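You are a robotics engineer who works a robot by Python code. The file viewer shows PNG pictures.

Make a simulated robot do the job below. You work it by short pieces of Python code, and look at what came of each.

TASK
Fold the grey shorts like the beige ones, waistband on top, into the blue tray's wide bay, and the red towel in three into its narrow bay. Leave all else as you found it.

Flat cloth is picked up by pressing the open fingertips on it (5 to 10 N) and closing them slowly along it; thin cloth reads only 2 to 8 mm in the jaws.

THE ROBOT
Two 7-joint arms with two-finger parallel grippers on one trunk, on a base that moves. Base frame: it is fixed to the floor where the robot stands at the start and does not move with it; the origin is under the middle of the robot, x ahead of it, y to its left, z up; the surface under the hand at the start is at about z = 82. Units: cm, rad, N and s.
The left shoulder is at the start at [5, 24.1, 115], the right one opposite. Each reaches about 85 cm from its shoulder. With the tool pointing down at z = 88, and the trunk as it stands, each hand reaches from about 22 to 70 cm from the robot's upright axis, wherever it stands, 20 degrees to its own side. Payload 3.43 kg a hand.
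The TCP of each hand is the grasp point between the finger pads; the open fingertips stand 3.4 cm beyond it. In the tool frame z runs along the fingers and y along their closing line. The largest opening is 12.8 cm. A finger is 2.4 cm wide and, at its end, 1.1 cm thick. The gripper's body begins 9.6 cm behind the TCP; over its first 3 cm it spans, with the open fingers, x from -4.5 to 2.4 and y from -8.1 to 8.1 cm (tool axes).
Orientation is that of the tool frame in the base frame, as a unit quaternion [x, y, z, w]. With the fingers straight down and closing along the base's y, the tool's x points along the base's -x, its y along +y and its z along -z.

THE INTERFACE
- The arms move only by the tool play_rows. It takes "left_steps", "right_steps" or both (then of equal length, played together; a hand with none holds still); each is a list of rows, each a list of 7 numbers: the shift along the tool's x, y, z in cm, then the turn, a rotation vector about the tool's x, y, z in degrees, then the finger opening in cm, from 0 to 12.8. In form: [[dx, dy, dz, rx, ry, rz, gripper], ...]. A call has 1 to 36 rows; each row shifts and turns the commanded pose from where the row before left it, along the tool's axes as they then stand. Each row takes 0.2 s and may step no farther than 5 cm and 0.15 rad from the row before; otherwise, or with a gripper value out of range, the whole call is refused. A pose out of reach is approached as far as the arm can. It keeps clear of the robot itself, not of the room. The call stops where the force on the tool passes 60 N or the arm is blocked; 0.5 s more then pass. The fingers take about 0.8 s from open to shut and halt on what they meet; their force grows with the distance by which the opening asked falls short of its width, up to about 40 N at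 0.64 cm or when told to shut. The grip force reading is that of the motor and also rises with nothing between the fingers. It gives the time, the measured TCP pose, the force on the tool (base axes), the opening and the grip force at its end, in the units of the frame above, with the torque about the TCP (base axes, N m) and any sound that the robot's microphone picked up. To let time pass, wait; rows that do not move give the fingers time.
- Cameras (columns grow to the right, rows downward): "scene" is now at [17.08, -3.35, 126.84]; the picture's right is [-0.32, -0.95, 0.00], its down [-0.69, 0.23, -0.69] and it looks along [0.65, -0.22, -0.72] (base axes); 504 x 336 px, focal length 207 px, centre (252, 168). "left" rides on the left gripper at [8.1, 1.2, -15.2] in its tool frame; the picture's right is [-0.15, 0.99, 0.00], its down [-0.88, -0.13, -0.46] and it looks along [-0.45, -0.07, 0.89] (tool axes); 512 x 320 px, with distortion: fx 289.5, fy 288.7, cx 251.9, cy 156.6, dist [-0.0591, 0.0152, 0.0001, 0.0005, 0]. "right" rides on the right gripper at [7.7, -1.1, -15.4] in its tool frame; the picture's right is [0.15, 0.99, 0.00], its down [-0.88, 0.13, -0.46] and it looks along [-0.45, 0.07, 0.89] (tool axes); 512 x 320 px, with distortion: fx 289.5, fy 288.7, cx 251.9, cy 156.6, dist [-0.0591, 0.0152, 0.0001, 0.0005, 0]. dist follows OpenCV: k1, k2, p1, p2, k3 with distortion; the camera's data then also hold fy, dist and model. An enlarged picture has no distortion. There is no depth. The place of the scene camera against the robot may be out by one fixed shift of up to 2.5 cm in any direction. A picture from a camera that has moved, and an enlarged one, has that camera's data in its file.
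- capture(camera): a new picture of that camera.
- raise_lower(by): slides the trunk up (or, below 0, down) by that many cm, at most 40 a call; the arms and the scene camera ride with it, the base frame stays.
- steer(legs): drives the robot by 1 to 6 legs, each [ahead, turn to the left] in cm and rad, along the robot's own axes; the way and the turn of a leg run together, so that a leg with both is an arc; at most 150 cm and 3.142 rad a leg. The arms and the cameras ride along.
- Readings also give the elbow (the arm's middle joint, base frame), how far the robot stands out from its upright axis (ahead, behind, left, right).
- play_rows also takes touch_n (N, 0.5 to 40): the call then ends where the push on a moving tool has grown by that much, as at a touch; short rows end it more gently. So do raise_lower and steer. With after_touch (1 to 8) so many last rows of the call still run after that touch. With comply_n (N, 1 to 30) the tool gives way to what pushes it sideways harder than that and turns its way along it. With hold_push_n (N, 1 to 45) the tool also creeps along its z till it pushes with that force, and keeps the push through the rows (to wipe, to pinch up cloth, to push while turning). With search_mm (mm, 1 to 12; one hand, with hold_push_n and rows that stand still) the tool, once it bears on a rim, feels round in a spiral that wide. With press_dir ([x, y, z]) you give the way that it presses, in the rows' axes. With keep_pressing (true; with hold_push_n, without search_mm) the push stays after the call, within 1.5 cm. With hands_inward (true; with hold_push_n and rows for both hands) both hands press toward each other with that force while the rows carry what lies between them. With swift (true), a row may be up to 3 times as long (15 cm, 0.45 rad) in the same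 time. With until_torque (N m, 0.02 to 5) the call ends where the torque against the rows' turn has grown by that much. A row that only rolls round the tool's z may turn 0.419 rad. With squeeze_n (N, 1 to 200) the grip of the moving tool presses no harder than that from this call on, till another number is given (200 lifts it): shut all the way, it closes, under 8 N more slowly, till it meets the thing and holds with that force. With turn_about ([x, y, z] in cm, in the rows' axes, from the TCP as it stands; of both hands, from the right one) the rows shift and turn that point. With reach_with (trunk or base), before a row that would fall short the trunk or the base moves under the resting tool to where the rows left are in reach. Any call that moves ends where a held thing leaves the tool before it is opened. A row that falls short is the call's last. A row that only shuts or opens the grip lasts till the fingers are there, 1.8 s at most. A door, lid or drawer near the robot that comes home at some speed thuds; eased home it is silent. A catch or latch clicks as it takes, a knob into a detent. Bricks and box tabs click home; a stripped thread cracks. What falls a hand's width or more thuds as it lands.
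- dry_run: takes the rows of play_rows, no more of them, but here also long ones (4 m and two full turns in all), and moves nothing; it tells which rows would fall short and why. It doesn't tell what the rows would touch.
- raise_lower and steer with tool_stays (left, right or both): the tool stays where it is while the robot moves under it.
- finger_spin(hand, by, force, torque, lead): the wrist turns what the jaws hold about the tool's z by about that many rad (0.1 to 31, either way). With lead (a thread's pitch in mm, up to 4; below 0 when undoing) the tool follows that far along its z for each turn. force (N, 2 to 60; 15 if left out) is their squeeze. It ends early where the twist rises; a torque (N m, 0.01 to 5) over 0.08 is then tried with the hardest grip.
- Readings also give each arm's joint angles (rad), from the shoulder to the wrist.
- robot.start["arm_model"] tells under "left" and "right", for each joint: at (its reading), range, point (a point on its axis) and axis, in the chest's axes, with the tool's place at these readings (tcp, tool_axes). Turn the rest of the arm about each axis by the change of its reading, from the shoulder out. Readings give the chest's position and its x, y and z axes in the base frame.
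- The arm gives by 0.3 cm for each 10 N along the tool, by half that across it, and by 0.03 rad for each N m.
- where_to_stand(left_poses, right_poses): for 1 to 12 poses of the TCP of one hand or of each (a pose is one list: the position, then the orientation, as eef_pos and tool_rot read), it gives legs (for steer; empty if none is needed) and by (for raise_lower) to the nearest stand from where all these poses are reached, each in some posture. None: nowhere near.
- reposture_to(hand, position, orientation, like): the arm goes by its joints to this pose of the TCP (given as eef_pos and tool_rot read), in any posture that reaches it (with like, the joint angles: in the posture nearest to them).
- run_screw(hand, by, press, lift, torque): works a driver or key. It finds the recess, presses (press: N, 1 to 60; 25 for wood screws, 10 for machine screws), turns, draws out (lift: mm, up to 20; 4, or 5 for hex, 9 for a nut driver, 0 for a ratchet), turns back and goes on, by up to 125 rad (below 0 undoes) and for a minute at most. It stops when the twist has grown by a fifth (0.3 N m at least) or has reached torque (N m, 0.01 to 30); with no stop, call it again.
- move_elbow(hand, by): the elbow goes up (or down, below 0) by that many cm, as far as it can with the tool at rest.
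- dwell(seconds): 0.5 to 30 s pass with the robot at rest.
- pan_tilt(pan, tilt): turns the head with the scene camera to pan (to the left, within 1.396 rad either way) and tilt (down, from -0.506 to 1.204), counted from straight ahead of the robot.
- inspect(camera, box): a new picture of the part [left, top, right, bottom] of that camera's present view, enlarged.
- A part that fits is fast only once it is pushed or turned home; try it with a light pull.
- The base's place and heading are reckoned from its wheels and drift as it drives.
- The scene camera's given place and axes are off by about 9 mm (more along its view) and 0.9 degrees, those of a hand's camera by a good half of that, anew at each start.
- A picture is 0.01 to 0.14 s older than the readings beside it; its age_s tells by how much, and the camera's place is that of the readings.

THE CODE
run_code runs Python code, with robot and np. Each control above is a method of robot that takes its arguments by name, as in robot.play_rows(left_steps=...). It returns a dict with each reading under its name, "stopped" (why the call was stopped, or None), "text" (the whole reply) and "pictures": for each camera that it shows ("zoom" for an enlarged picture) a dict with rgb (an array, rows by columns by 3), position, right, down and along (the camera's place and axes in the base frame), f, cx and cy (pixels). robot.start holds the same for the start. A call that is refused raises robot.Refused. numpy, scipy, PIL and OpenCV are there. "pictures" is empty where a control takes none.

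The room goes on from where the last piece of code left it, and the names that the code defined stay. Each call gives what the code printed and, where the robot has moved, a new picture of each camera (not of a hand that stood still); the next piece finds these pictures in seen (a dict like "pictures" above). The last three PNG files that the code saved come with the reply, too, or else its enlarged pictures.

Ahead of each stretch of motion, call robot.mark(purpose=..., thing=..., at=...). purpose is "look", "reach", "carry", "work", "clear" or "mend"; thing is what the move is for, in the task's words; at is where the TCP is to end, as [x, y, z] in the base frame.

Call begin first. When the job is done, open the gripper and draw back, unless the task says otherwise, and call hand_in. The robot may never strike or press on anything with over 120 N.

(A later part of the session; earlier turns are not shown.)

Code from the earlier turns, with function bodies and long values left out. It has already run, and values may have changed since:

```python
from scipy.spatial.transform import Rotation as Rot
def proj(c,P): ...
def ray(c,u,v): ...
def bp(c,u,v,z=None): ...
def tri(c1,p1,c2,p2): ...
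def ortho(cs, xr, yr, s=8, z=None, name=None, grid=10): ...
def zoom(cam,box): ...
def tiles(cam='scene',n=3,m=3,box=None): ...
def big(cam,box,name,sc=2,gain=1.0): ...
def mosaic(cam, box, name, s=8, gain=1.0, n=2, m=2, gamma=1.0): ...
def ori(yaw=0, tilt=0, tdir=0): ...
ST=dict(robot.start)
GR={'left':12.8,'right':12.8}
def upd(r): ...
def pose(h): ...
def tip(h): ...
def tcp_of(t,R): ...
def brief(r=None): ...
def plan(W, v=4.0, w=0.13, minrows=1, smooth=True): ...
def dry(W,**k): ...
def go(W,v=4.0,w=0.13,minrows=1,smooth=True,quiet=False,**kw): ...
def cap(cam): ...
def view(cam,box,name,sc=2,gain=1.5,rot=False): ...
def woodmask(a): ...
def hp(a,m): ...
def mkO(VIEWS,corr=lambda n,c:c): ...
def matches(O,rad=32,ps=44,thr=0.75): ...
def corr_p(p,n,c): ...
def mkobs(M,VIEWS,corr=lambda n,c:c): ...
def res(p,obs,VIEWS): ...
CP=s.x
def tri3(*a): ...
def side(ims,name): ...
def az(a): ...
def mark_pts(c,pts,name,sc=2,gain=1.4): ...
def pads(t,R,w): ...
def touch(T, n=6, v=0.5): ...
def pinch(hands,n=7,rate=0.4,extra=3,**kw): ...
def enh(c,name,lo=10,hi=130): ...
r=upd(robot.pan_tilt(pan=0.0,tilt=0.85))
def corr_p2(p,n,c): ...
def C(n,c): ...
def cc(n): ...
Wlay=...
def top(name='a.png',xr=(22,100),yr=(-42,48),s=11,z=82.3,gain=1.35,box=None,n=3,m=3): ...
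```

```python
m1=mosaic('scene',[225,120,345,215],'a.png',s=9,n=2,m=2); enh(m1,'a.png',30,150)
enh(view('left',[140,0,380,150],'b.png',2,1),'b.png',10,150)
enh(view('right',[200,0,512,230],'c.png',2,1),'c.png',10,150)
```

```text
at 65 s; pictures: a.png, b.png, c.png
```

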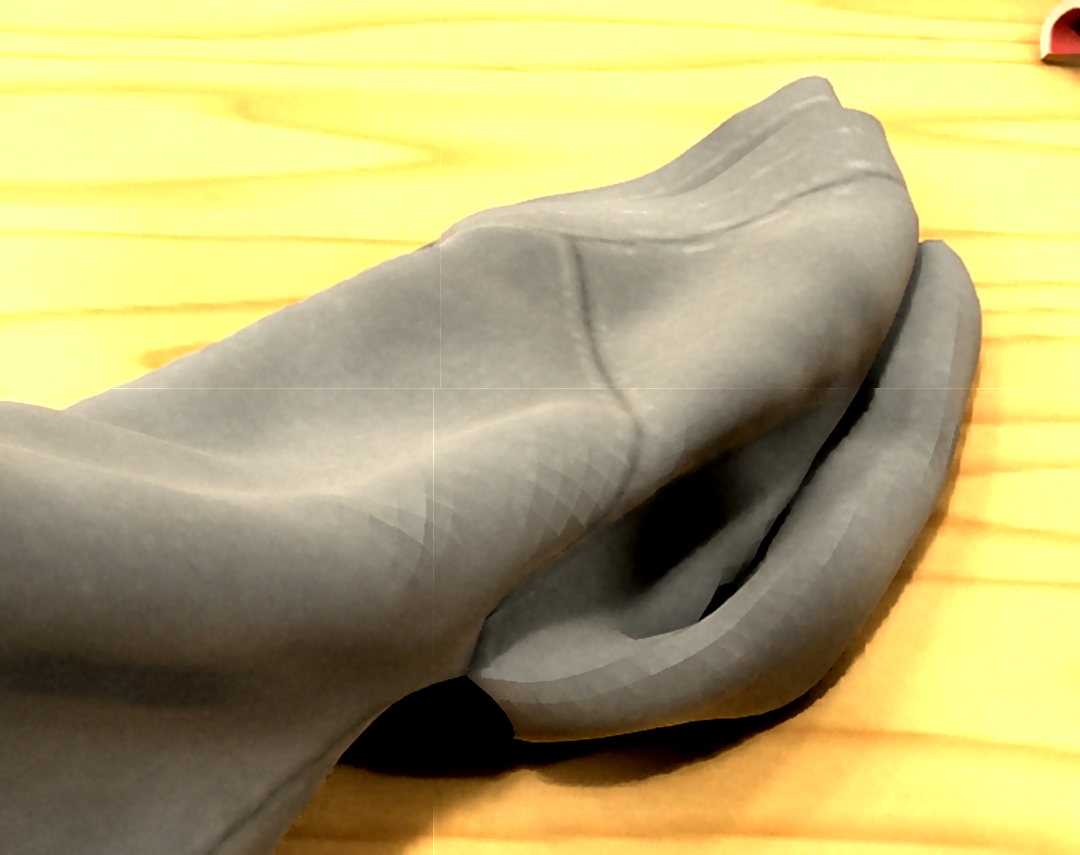

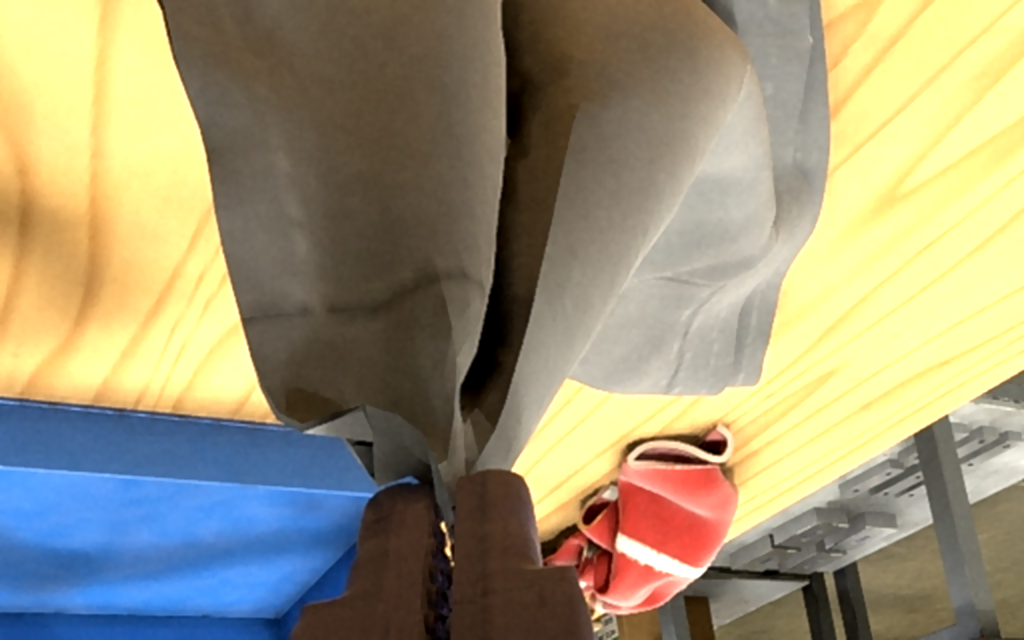

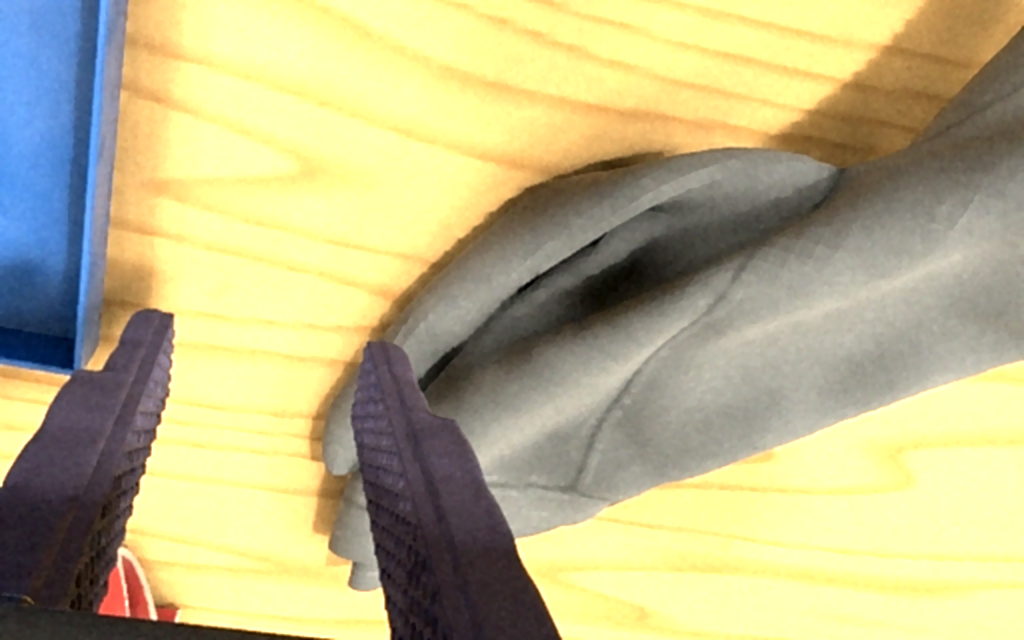

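```python
brief(); print(ST['left_elbow'],ST['right_elbow'],GR)
Wlay={'left':[((42,22,100),ori(-70,28,-70)),((44,33,88),ori(-80,15,-80))]}
dry(Wlay,v=3)
view('left',[0,0,512,320],'a.png',2,1.5)
view('scene',[0,60,400,330],'b.png',2,1.5)
```

```text
t 64.1 stopped: None base [7.9, -0.17, -0.004] chest [7.92, 0.0, 115.38]
  left tip [ 41.2  13.  110.3] z [ 0.39 -0.66 -0.64] y [0.87 0.5  0.  ] F [0.0, -0.5, 0.6] w 0.24 gf 11.8 q [1.77, 1.52, -1.16, 2.51, 2.05, -1.03, 0.04]
  right tip [ 57.9 -30.  103. ] z [ 0.  0. -1.] y [-0.  1.  0.] F [0.1, 1.4, 0.8] w 4.96 gf 0.1 q [1.96, 0.85, -1.68, 1.48, -1.33, 1.77, -2.5]
  > left hand out of reach, approached as far as the arm can: row 22 (row 22: joint 4 at its end (1 is at the shoulder); short by 1.1 cm and 0.0 rad)
  > left joints allow a turn about the tool's z of: [2.967, -2.967]
[16.3, 55.0, 116.9] [33.3, -46.1, 123.5] {'left': 0.0, 'right': 5.0}
11 rows: every row is in reach
at 65 s; pictures: scene, a.png, b.png
```

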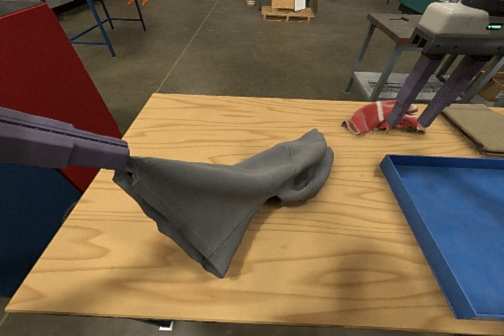

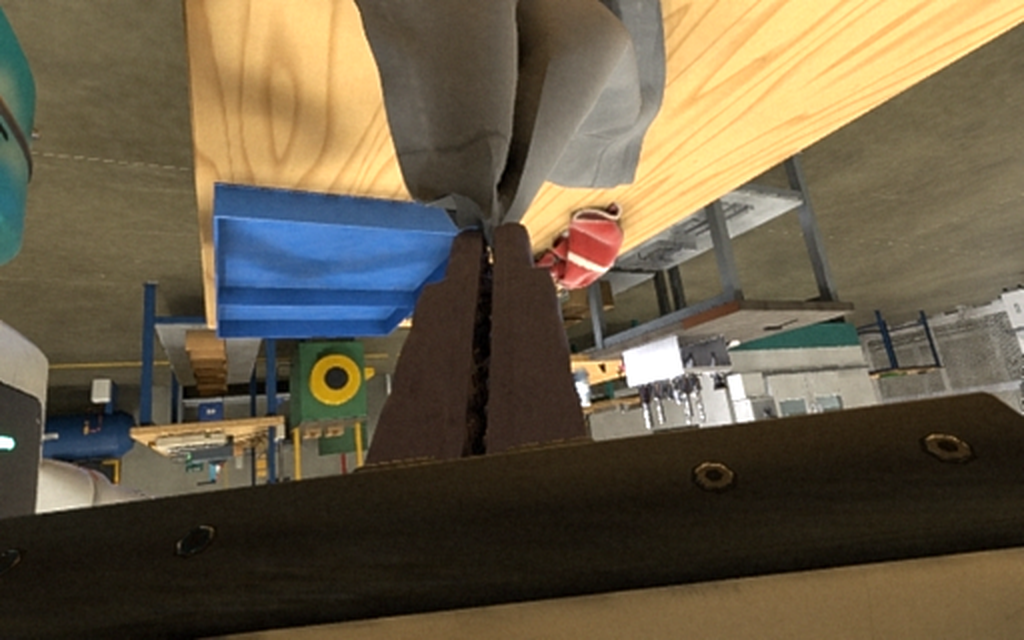

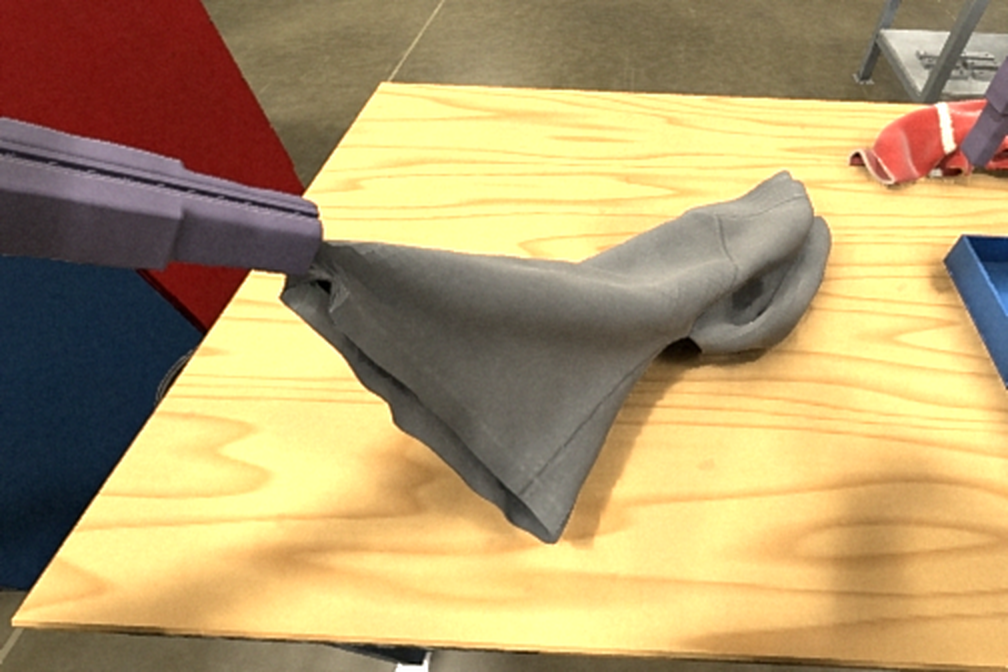

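```python
robot.mark(purpose='work',thing='grey shorts: lay out with the waistband up',at=[40,29,91])
Wlay={'left':[((40,20,99),ori(-68,25,-68)),((39,28,87),ori(-70,12,-70))]}
d=dry(Wlay,v=2.5)
if 'every row' in d['text']:
    go(Wlay,v=2.5); ts=top()
```

```text
12 rows: every row is in reach
t 67.6 stopped: None base [7.9, -0.16, -0.004] chest [7.91, -0.01, 115.38]
  left tip [38.8 28.1 87. ] z [ 0.07 -0.2  -0.98] y [ 0.94  0.34 -0.01] F [-0.7, -1.4, -0.7] w 0.24 gf 12.1 q [1.36, 1.53, -1.44, 2.4, 1.59, -1.33, -0.36]
  right tip [ 57.9 -30.  103. ] z [ 0.  0. -1.] y [-0.  1.  0.] F [-0.4, 1.0, 2.1] w 4.96 gf 0.1 q [1.96, 0.85, -1.68, 1.48, -1.33, 1.77, -2.5]
  > left joints allow a turn about the tool's z of: [2.618, -3.316]
at 68 s; pictures: scene, left, a.png
```

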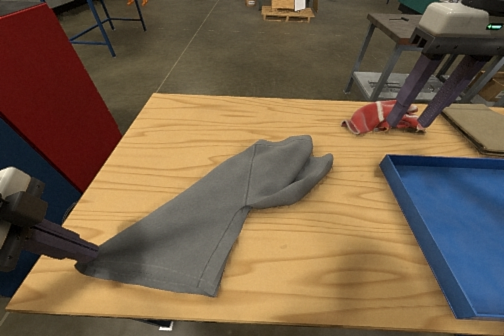

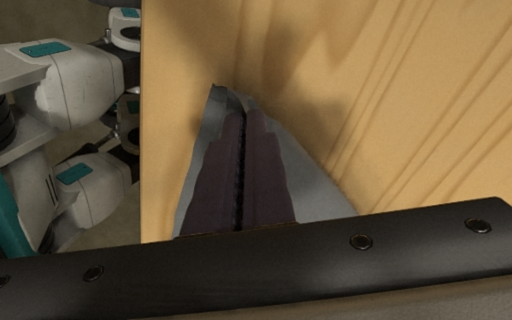

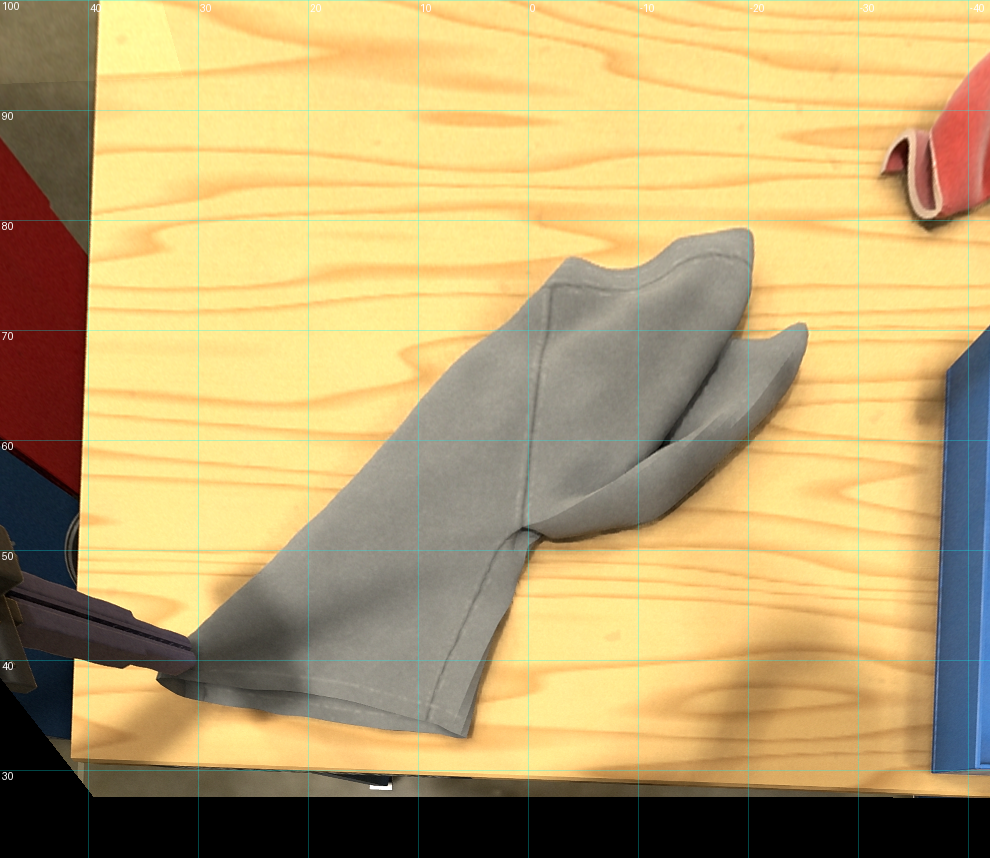

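```python
robot.mark(purpose='clear',thing='grey shorts, hem corner',at=[44,30,103])
go({'left':[((38.8,28.3,87),None,3.0)]},minrows=3,quiet=True)
robot.mark(purpose='reach',thing='grey shorts, waistband corner',at=[72,-19,96])
W={'left':[((41,30,94),ori(-68,12,-68),5),((46,28,101),ori(-60,20,-60),6)],'right':[((66,-24,100),ori(0,12,0),5),((72,-19,93),ori(0,25,0),5)]}
dry(W); go(W,v=3)
zr=C('right',view('right',[130,50,390,215],'a.png',2.2,1.6))
zs=C('scene',view('scene',[250,120,340,180],'b.png',2.2,1.5))
```

```text
6 rows: every row is in reach
t 70.9 stopped: None base [7.9, -0.17, -0.004] chest [7.89, 0.0, 115.55]
  left tip [ 46.  28. 101.] z [ 0.17 -0.29 -0.94] y [0.87 0.5  0.  ] F [0.4, 0.2, 0.1] w 6.04 gf 0.1 q [1.64, 1.41, -1.25, 2.15, 1.89, -1.55, -0.26]
  right tip [ 72. -19.  93.] z [ 0.42 -0.   -0.91] y [ 0.  1. -0.] F [-0.3, -0.8, 0.3] w 4.96 gf 0.0 q [1.73, 0.6, -1.74, 1.47, -1.78, 1.22, -2.22]
  > left joints allow a turn about the tool's z of: [2.618, -3.142]
  > right joints allow a turn about the tool's z of: [5.76, -0.698]
at 71 s; pictures: scene, right, left, a.png, b.png
```

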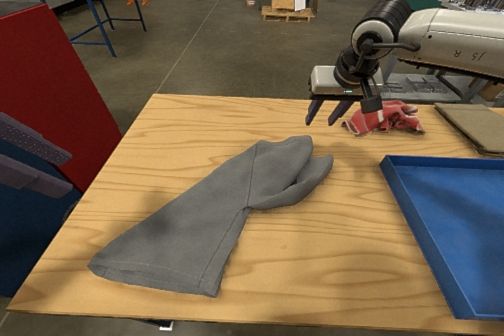

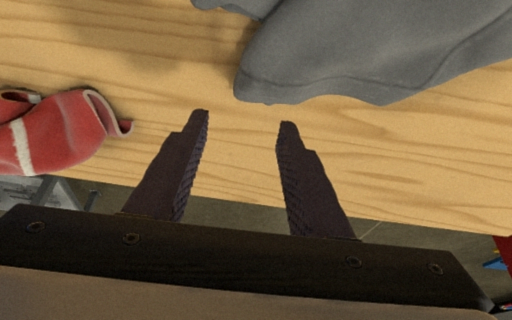

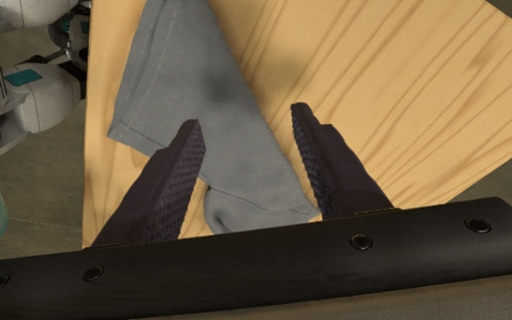

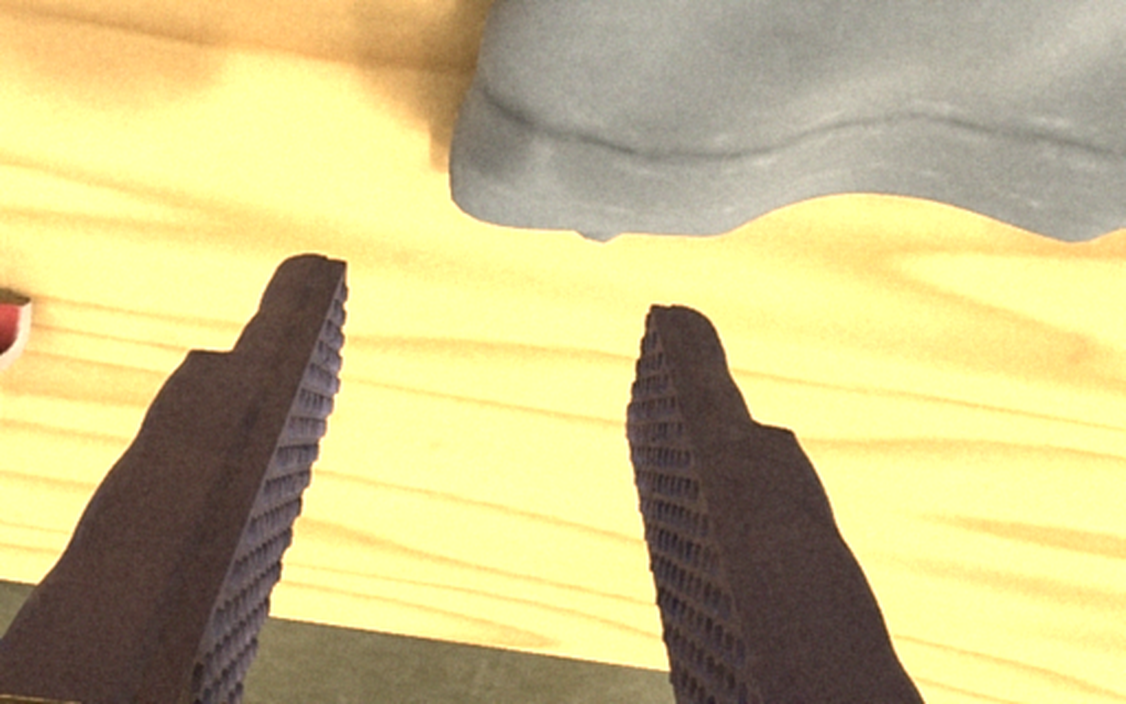

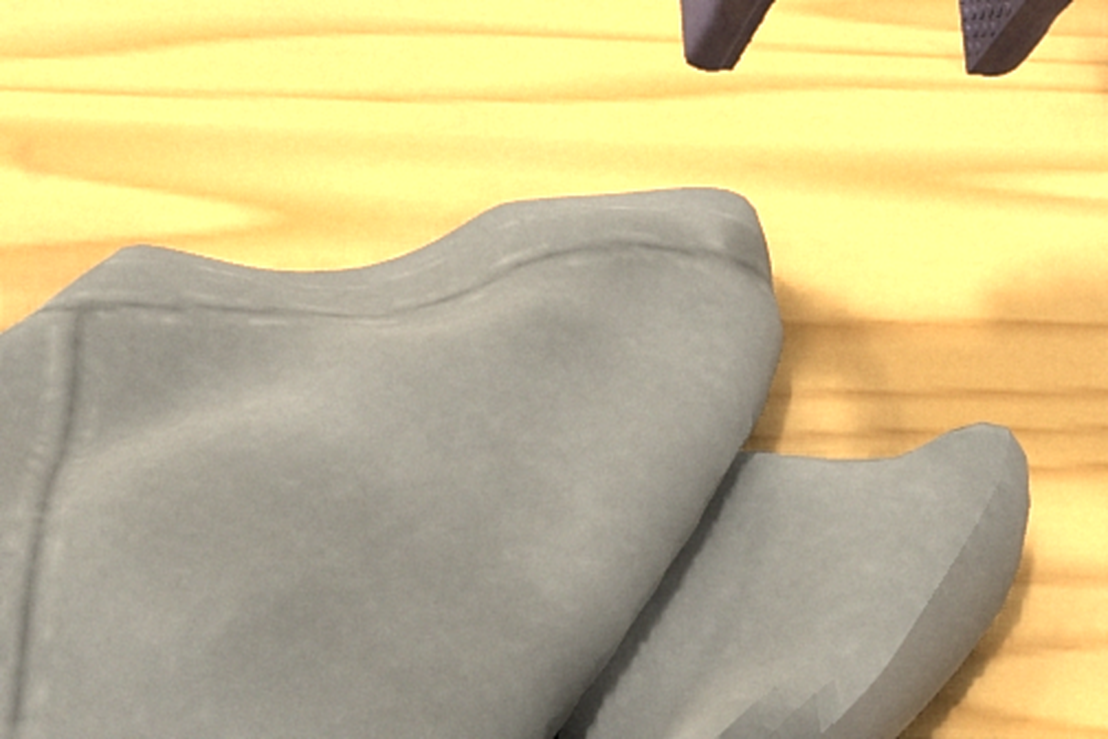

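```python
print('centre',tri3((zr,(1075,241)),(zs,(135,245))))
print('corner',tri3((zr,(457,207)),(zs,(745,197))))
print('bump',tri3((zr,(720,234)),(zs,(503,203))))
print('seam end',tri3((zr,(482,88)),(zs,(770,278))))
print('seam stitch',tri3((zr,(915,105)),(zs,(395,321))))
print('little tip',bp(zr,603,241,82.5))
side([ortho(C('right',cap('right')),(58,84),(-30,0),s=20,z=zz,grid=5) for zz in(84,)]+[ortho(zs,(58,84),(-30,0),s=20,z=84,grid=5)],'a.png')
```

```text
centre (array([76.1, -3.9, 82.6]), [0.05, 0.05])
corner (array([ 77.2, -19.9,  83.6]), [0.13, 0.13])
bump (array([ 76.4, -13.3,  84. ]), [0.05, 0.05])
seam end (array([ 73.1, -19.6,  84.4]), [0.19, 0.19])
seam stitch (array([ 71.9, -10.1,  83.9]), [0.03, 0.03])
little tip [ 78.44457712 -15.97319476  82.5       ]
at 71 s; pictures: a.png
```

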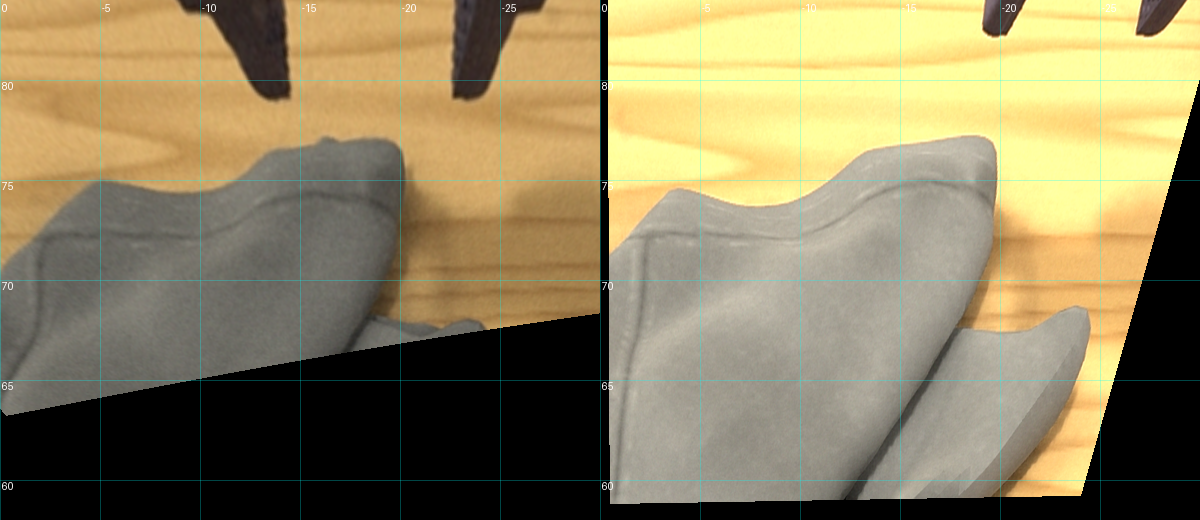

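```python
RR=ori(0,25,0); g=np.array([75.7,-19.2,82.5])
robot.mark(purpose='reach',thing='grey shorts, waistband corner',at=tcp_of(g,RR).tolist())
go({'right':[(g+[-0.8,0,3.2],RR,4.8)]},v=2.5,quiet=True)
r=touch({'right':g+[0.1,0,-0.8]},6,0.6)
z=view('right',[150,50,370,190],'a.png',2,1.7)
```

```text
t 74.6 stopped: stopped in row 7 (right hand): the force on the tool changed by as much as was asked; the commanded pose now lies on the row's line, as far along as the tool got base [7.9, -0.16, -0.004] chest [7.88, 0.0, 115.54]
  left tip [ 45.9  28.  101. ] z [ 0.17 -0.3  -0.94] y [0.87 0.5  0.  ] F [0.1, 0.0, -0.1] w 6.04 gf 0.0 q [1.64, 1.41, -1.25, 2.15, 1.89, -1.55, -0.26]
  right tip [ 75.5 -19.1  83.1] z [ 0.43  0.01 -0.9 ] y [-0.    1.    0.01] F [2.0, -1.0, 4.4] w 4.68 gf 0.0 q [1.54, 0.5, -1.78, 1.24, -1.86, 1.03, -2.28]
  > right joints allow a turn about the tool's z of: [5.76, -0.698]
  > stopped in row 7 (right hand): the force on the tool changed by as much as was asked; the commanded pose now lies on the row's line, as far along as the tool got
at 75 s; pictures: scene, right, a.png
```

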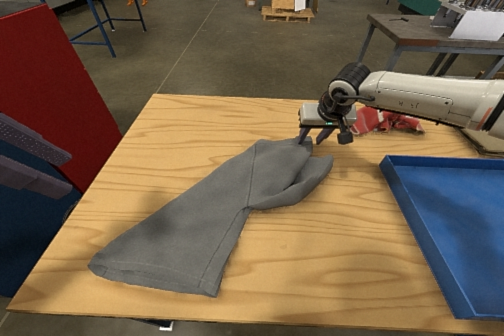

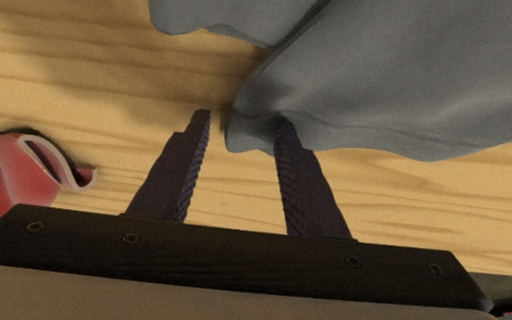

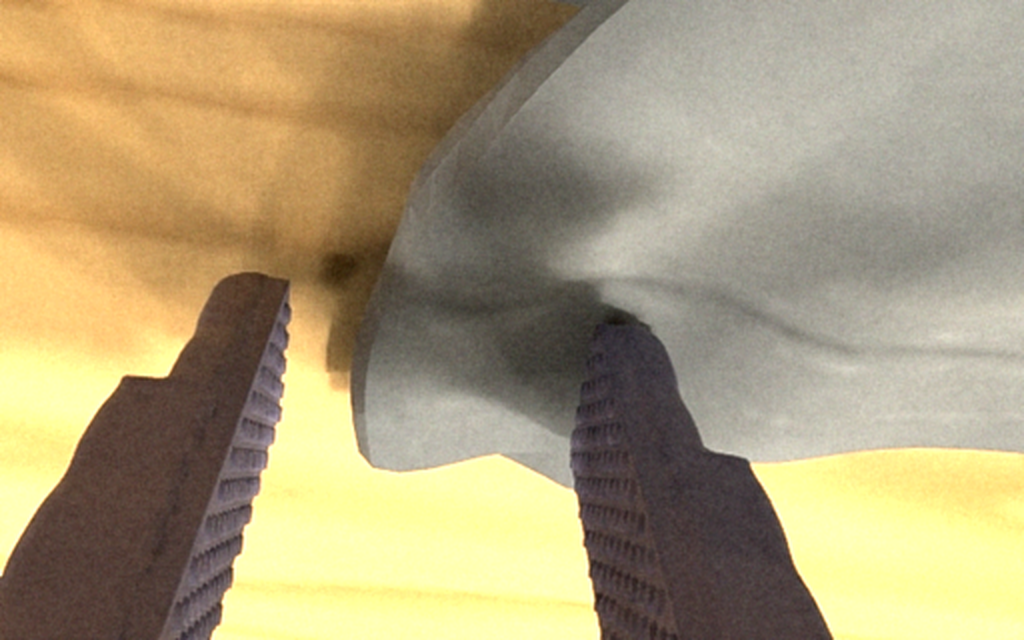

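```python
r=pinch('right',7,rate=0.5)
z=view('right',[150,50,370,190],'a.png',2,1.7)
```

```text
t 83.0 stopped: None base [7.9, -0.16, -0.004] chest [7.85, 0.02, 115.55]
  left tip [ 45.9  28.  101.1] z [ 0.18 -0.29 -0.94] y [0.87 0.5  0.  ] F [0.1, 0.0, 0.1] w 6.04 gf 0.2 q [1.64, 1.41, -1.25, 2.15, 1.89, -1.55, -0.26]
  right tip [ 75.5 -19.1  83. ] z [ 0.43  0.   -0.9 ] y [-0.  1.  0.] F [-0.1, 0.4, 7.0] w 0.36 gf 11.1 q [1.53, 0.5, -1.78, 1.24, -1.86, 1.03, -2.28]
  > right joints allow a turn about the tool's z of: [5.76, -0.698]
at 83 s; pictures: scene, right, a.png
```

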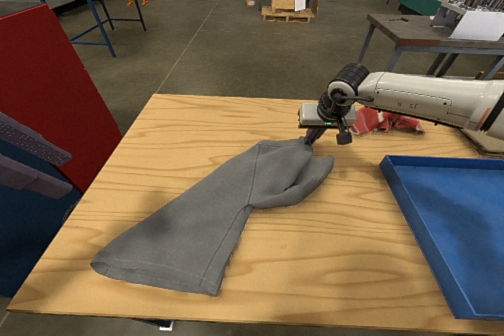

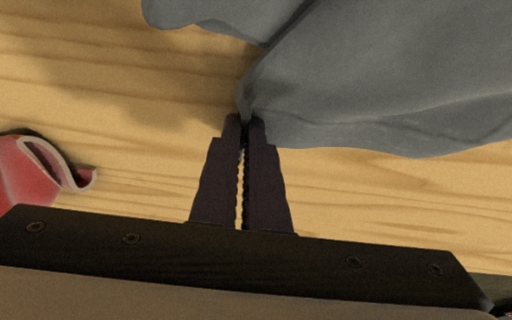

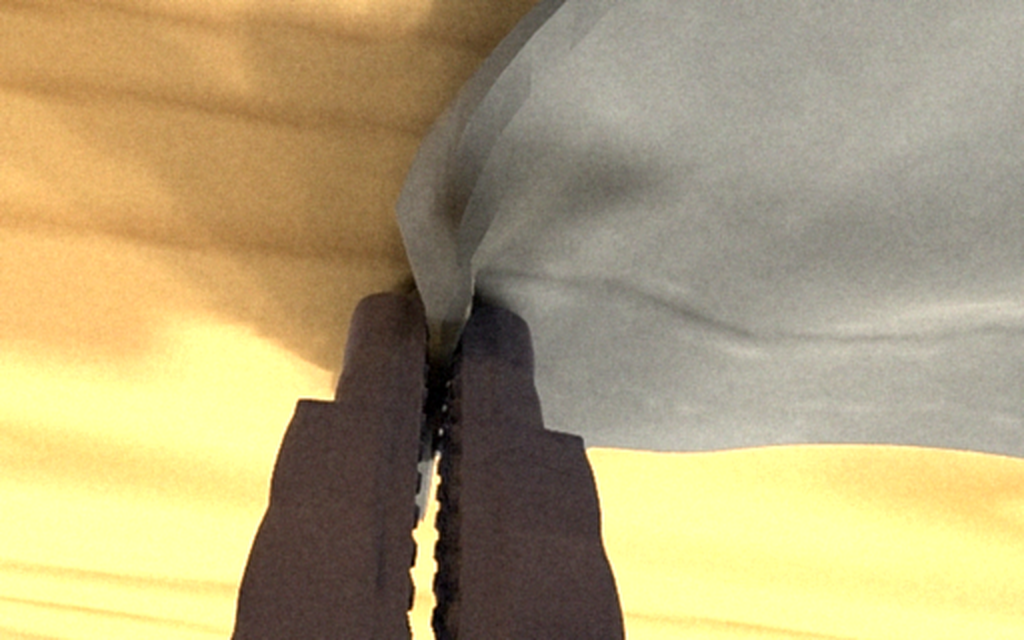

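```python
robot.mark(purpose='work',thing='grey shorts: lift by the waistband corner',at=[58,-6,133])
W={'right':[((73,-17,92),ori(0,27,5)),((66,-11,112),ori(12,42,25)),((60,-5,133),ori(25,62,40))]}
d=dry(W,v=[2,3,3])
if 'every row' in d['text']:
    go(W,v=[2,3,3]); r=upd(robot.pan_tilt(pan=0.0,tilt=0.6))
    z=view('scene',[150,0,370,260],'a.png',2.5,1.7)
```

```text
20 rows: every row is in reach
t 87.8 stopped: None base [7.9, -0.17, -0.004] chest [7.94, -0.02, 115.55]
  left tip [ 46.  28. 101.] z [ 0.17 -0.29 -0.94] y [0.87 0.5  0.  ] F [0.0, 0.1, -0.4] w 6.04 gf 0.1 q [1.64, 1.41, -1.25, 2.15, 1.89, -1.55, -0.26]
  right tip [ 60.1  -5.1 132.7] z [ 0.67  0.57 -0.48] y [-0.53  0.82  0.23] F [0.7, -1.1, -0.3] w 0.36 gf 10.2 q [2.12, 0.74, -1.24, 1.76, -1.48, 1.18, -2.36]
  > right joints allow a turn about the tool's z of: [5.411, -0.524]
at 90 s; pictures: scene, right, a.png
```

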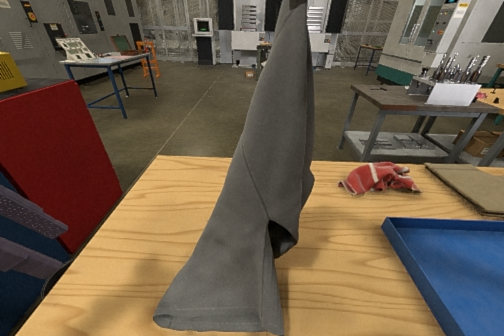

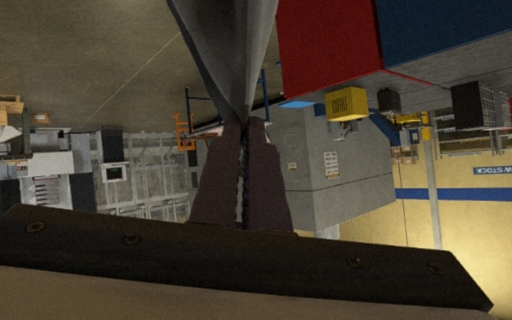

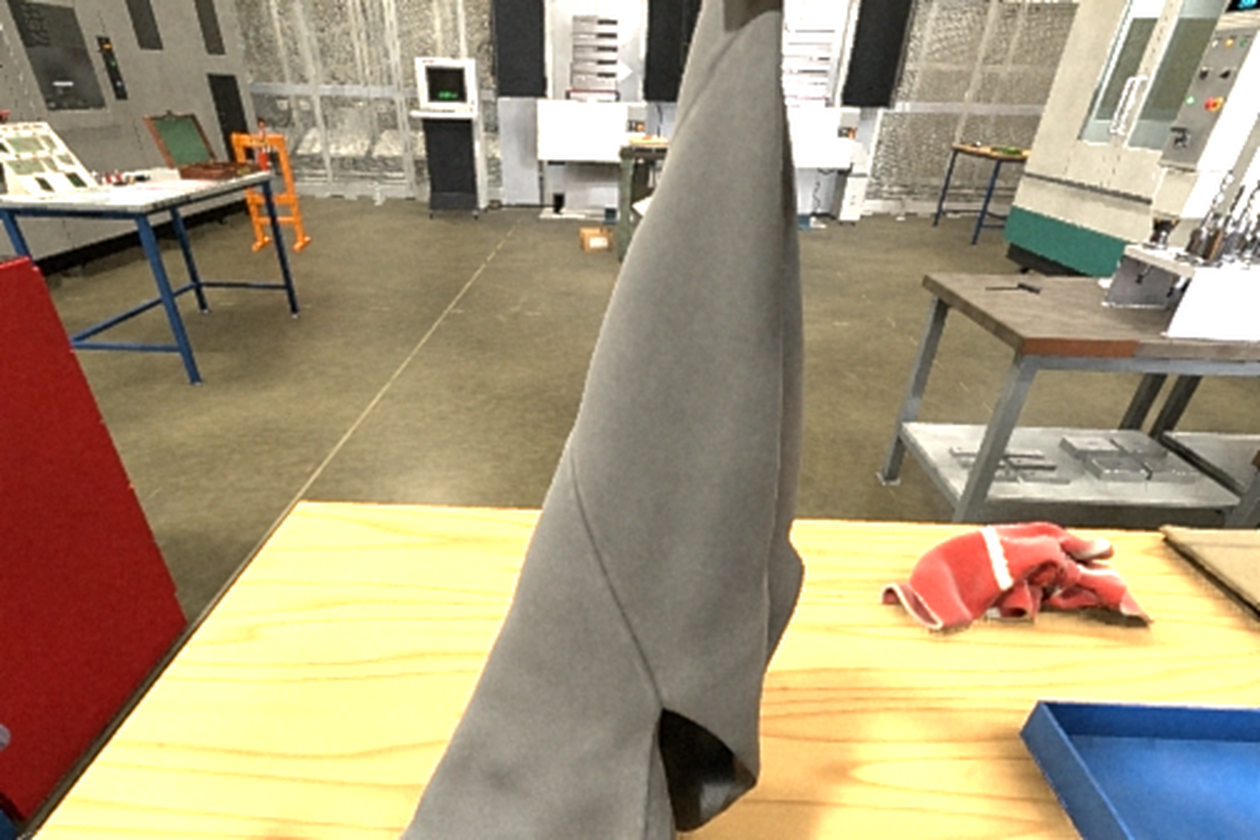

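```python
robot.mark(purpose='work',thing='grey shorts: turn to show the other waistband corner',at=[55,-8,148])
r=upd(robot.raise_lower(by=7)); brief(r); print(r['trunk travel left (down, up)'])
W={'right':[((58,-6,144),ori(-35,48,35)),((56,-7,146),ori(-95,40,30)),((55,-8,146),ori(-150,40,30))]}
d=dry(W,v=3,w=0.14)
z=view('scene',[150,0,370,300],'a.png',2.5,1.7)
```

```text
t 92.5 stopped: None base [7.9, -0.17, -0.004] chest [7.96, 0.0, 122.43]
  left tip [ 46.  28. 108.] z [ 0.17 -0.29 -0.94] y [0.87 0.5  0.  ] F [-1.1, 0.5, 0.3] w 6.04 gf 0.1 q [1.67, 1.41, -1.28, 2.15, 1.89, -1.55, -0.26]
  right tip [ 60.2  -5.1 139.5] z [ 0.67  0.57 -0.48] y [-0.53  0.82  0.23] F [1.0, 0.0, 0.4] w 0.36 gf 10.0 q [2.14, 0.75, -1.27, 1.76, -1.48, 1.17, -2.36]
[-39.7, 0.4]
22 rows: every row is in reach
at 94 s; pictures: scene, right, left, a.png
```

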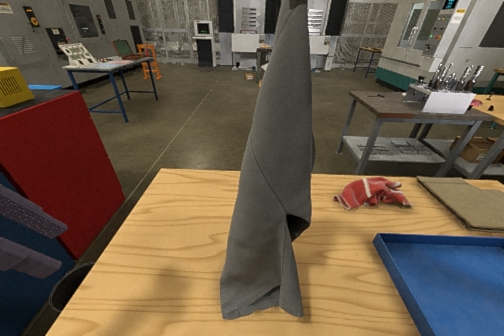

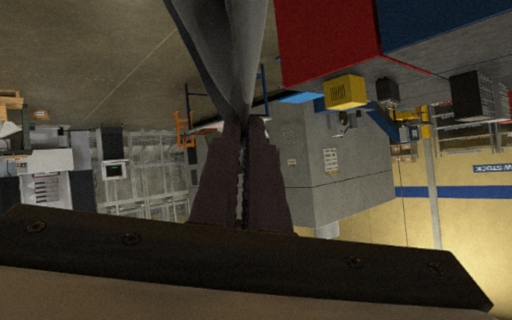

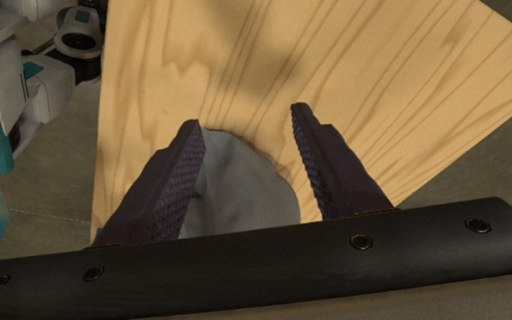

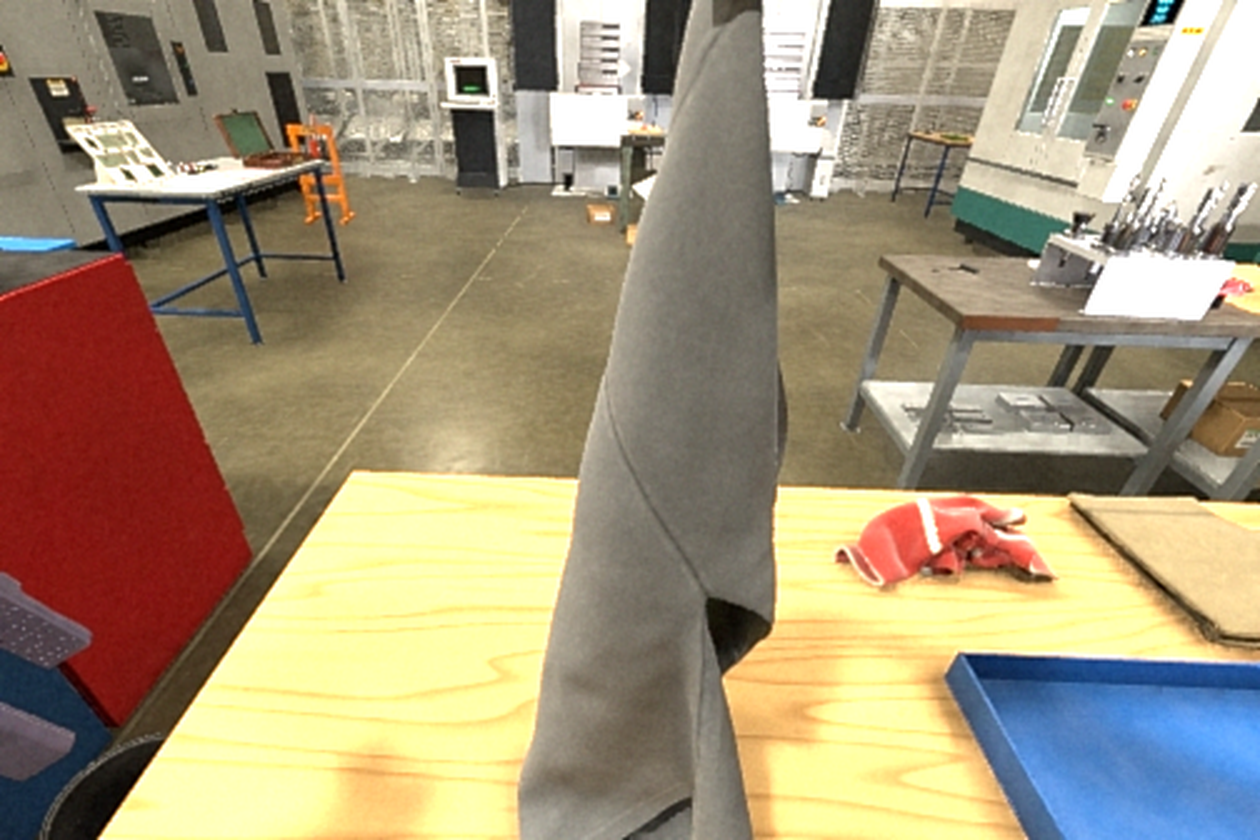

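```python
W={'right':[((58,-6,145),ori(-35,48,35)),((56,-7,147),ori(-95,40,30)),((55,-8,147),ori(-150,40,30))],
   'left':[((46,24,108),ori(-60,38,-60)),((46,20,108),ori(-60,55,-60)),((46,17,108),ori(-60,70,-60),7)]}
d=dry(W,v=3,w=0.13)
if 'every row' in d['text']:
    go(W,v=3,w=0.12)
    m1=view('scene',[160,20,360,320],'a.png',2.8,1); enh(m1,'a.png',15,140)
```

```text
24 rows: every row is in reach
t 102.5 stopped: None base [7.9, -0.16, -0.004] chest [7.95, -0.01, 122.48]
  left tip [ 46.   17.  108.1] z [ 0.47 -0.81 -0.34] y [ 0.87  0.5  -0.  ] F [-1.3, -0.7, 2.9] w 7.04 gf 0.0 q [1.52, 1.78, -1.75, 2.4, 2.5, -0.44, -1.19]
  right tip [ 54.9  -8.  147.1] z [ 0.56  0.32 -0.77] y [ 0.5  -0.87 -0.  ] F [0.9, -0.3, -1.1] w 0.36 gf 10.0 q [2.57, 0.43, -1.51, 1.16, -1.1, 1.66, 0.42]
  > left joints allow a turn about the tool's z of: [2.269, -4.538]
  > right joints allow a turn about the tool's z of: [2.793, -3.491]
at 103 s; pictures: scene, right, left, a.png
```

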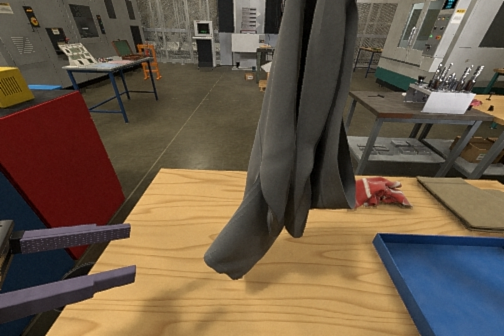

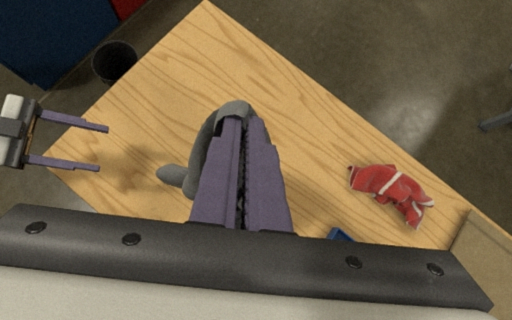

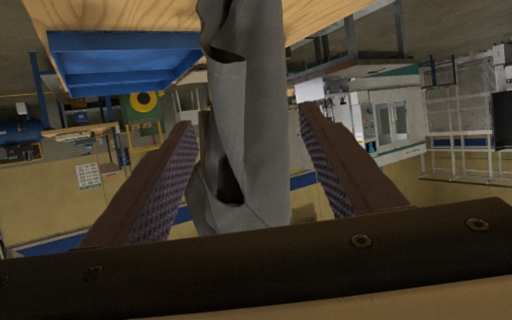

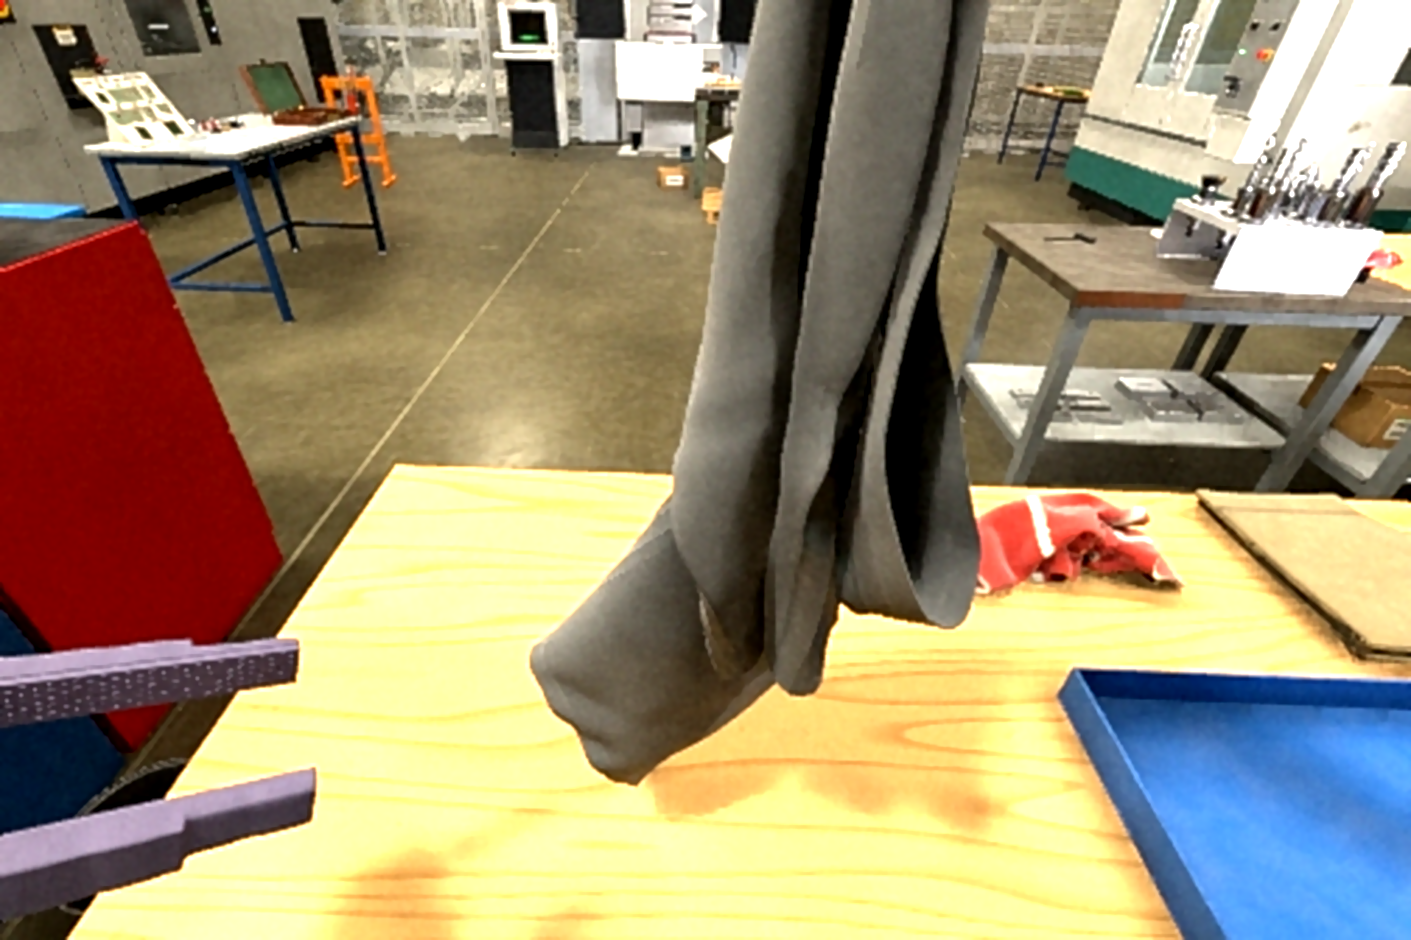

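```python
W={'right':[((57,-7,149),ori(-190,40,30)),((59,-6,147),ori(-230,40,30))]}
d=dry(W,v=3,w=0.11)
if 'every row' in d['text']:
    go(W,v=3,w=0.11)
    zs=view('scene',[160,20,360,320],'a.png',2.8,1); enh(zs,'a.png',15,140)
    zl=view('left',[100,0,400,230],'b.png',2.4,1); enh(zl,'b.png',15,140)
```

```text
13 rows: every row is in reach
t 110.6 stopped: None base [7.9, -0.16, -0.004] chest [7.94, -0.01, 122.48]
  left tip [ 46.   17.  108.1] z [ 0.47 -0.81 -0.34] y [ 0.87  0.5  -0.  ] F [-1.6, -0.9, 3.3] w 7.04 gf 0.0 q [1.52, 1.78, -1.75, 2.4, 2.49, -0.45, -1.19]
  right tip [ 59.  -6. 147.] z [ 0.56  0.32 -0.76] y [-0.57 -0.53 -0.63] F [-1.0, -0.3, -0.6] w 0.36 gf 10.2 q [2.58, 0.31, -1.66, 0.99, -1.03, 1.58, 1.7]
  > right joints allow a turn about the tool's z of: [1.396, -4.712]
at 113 s; pictures: scene, right, a.png, b.png
```

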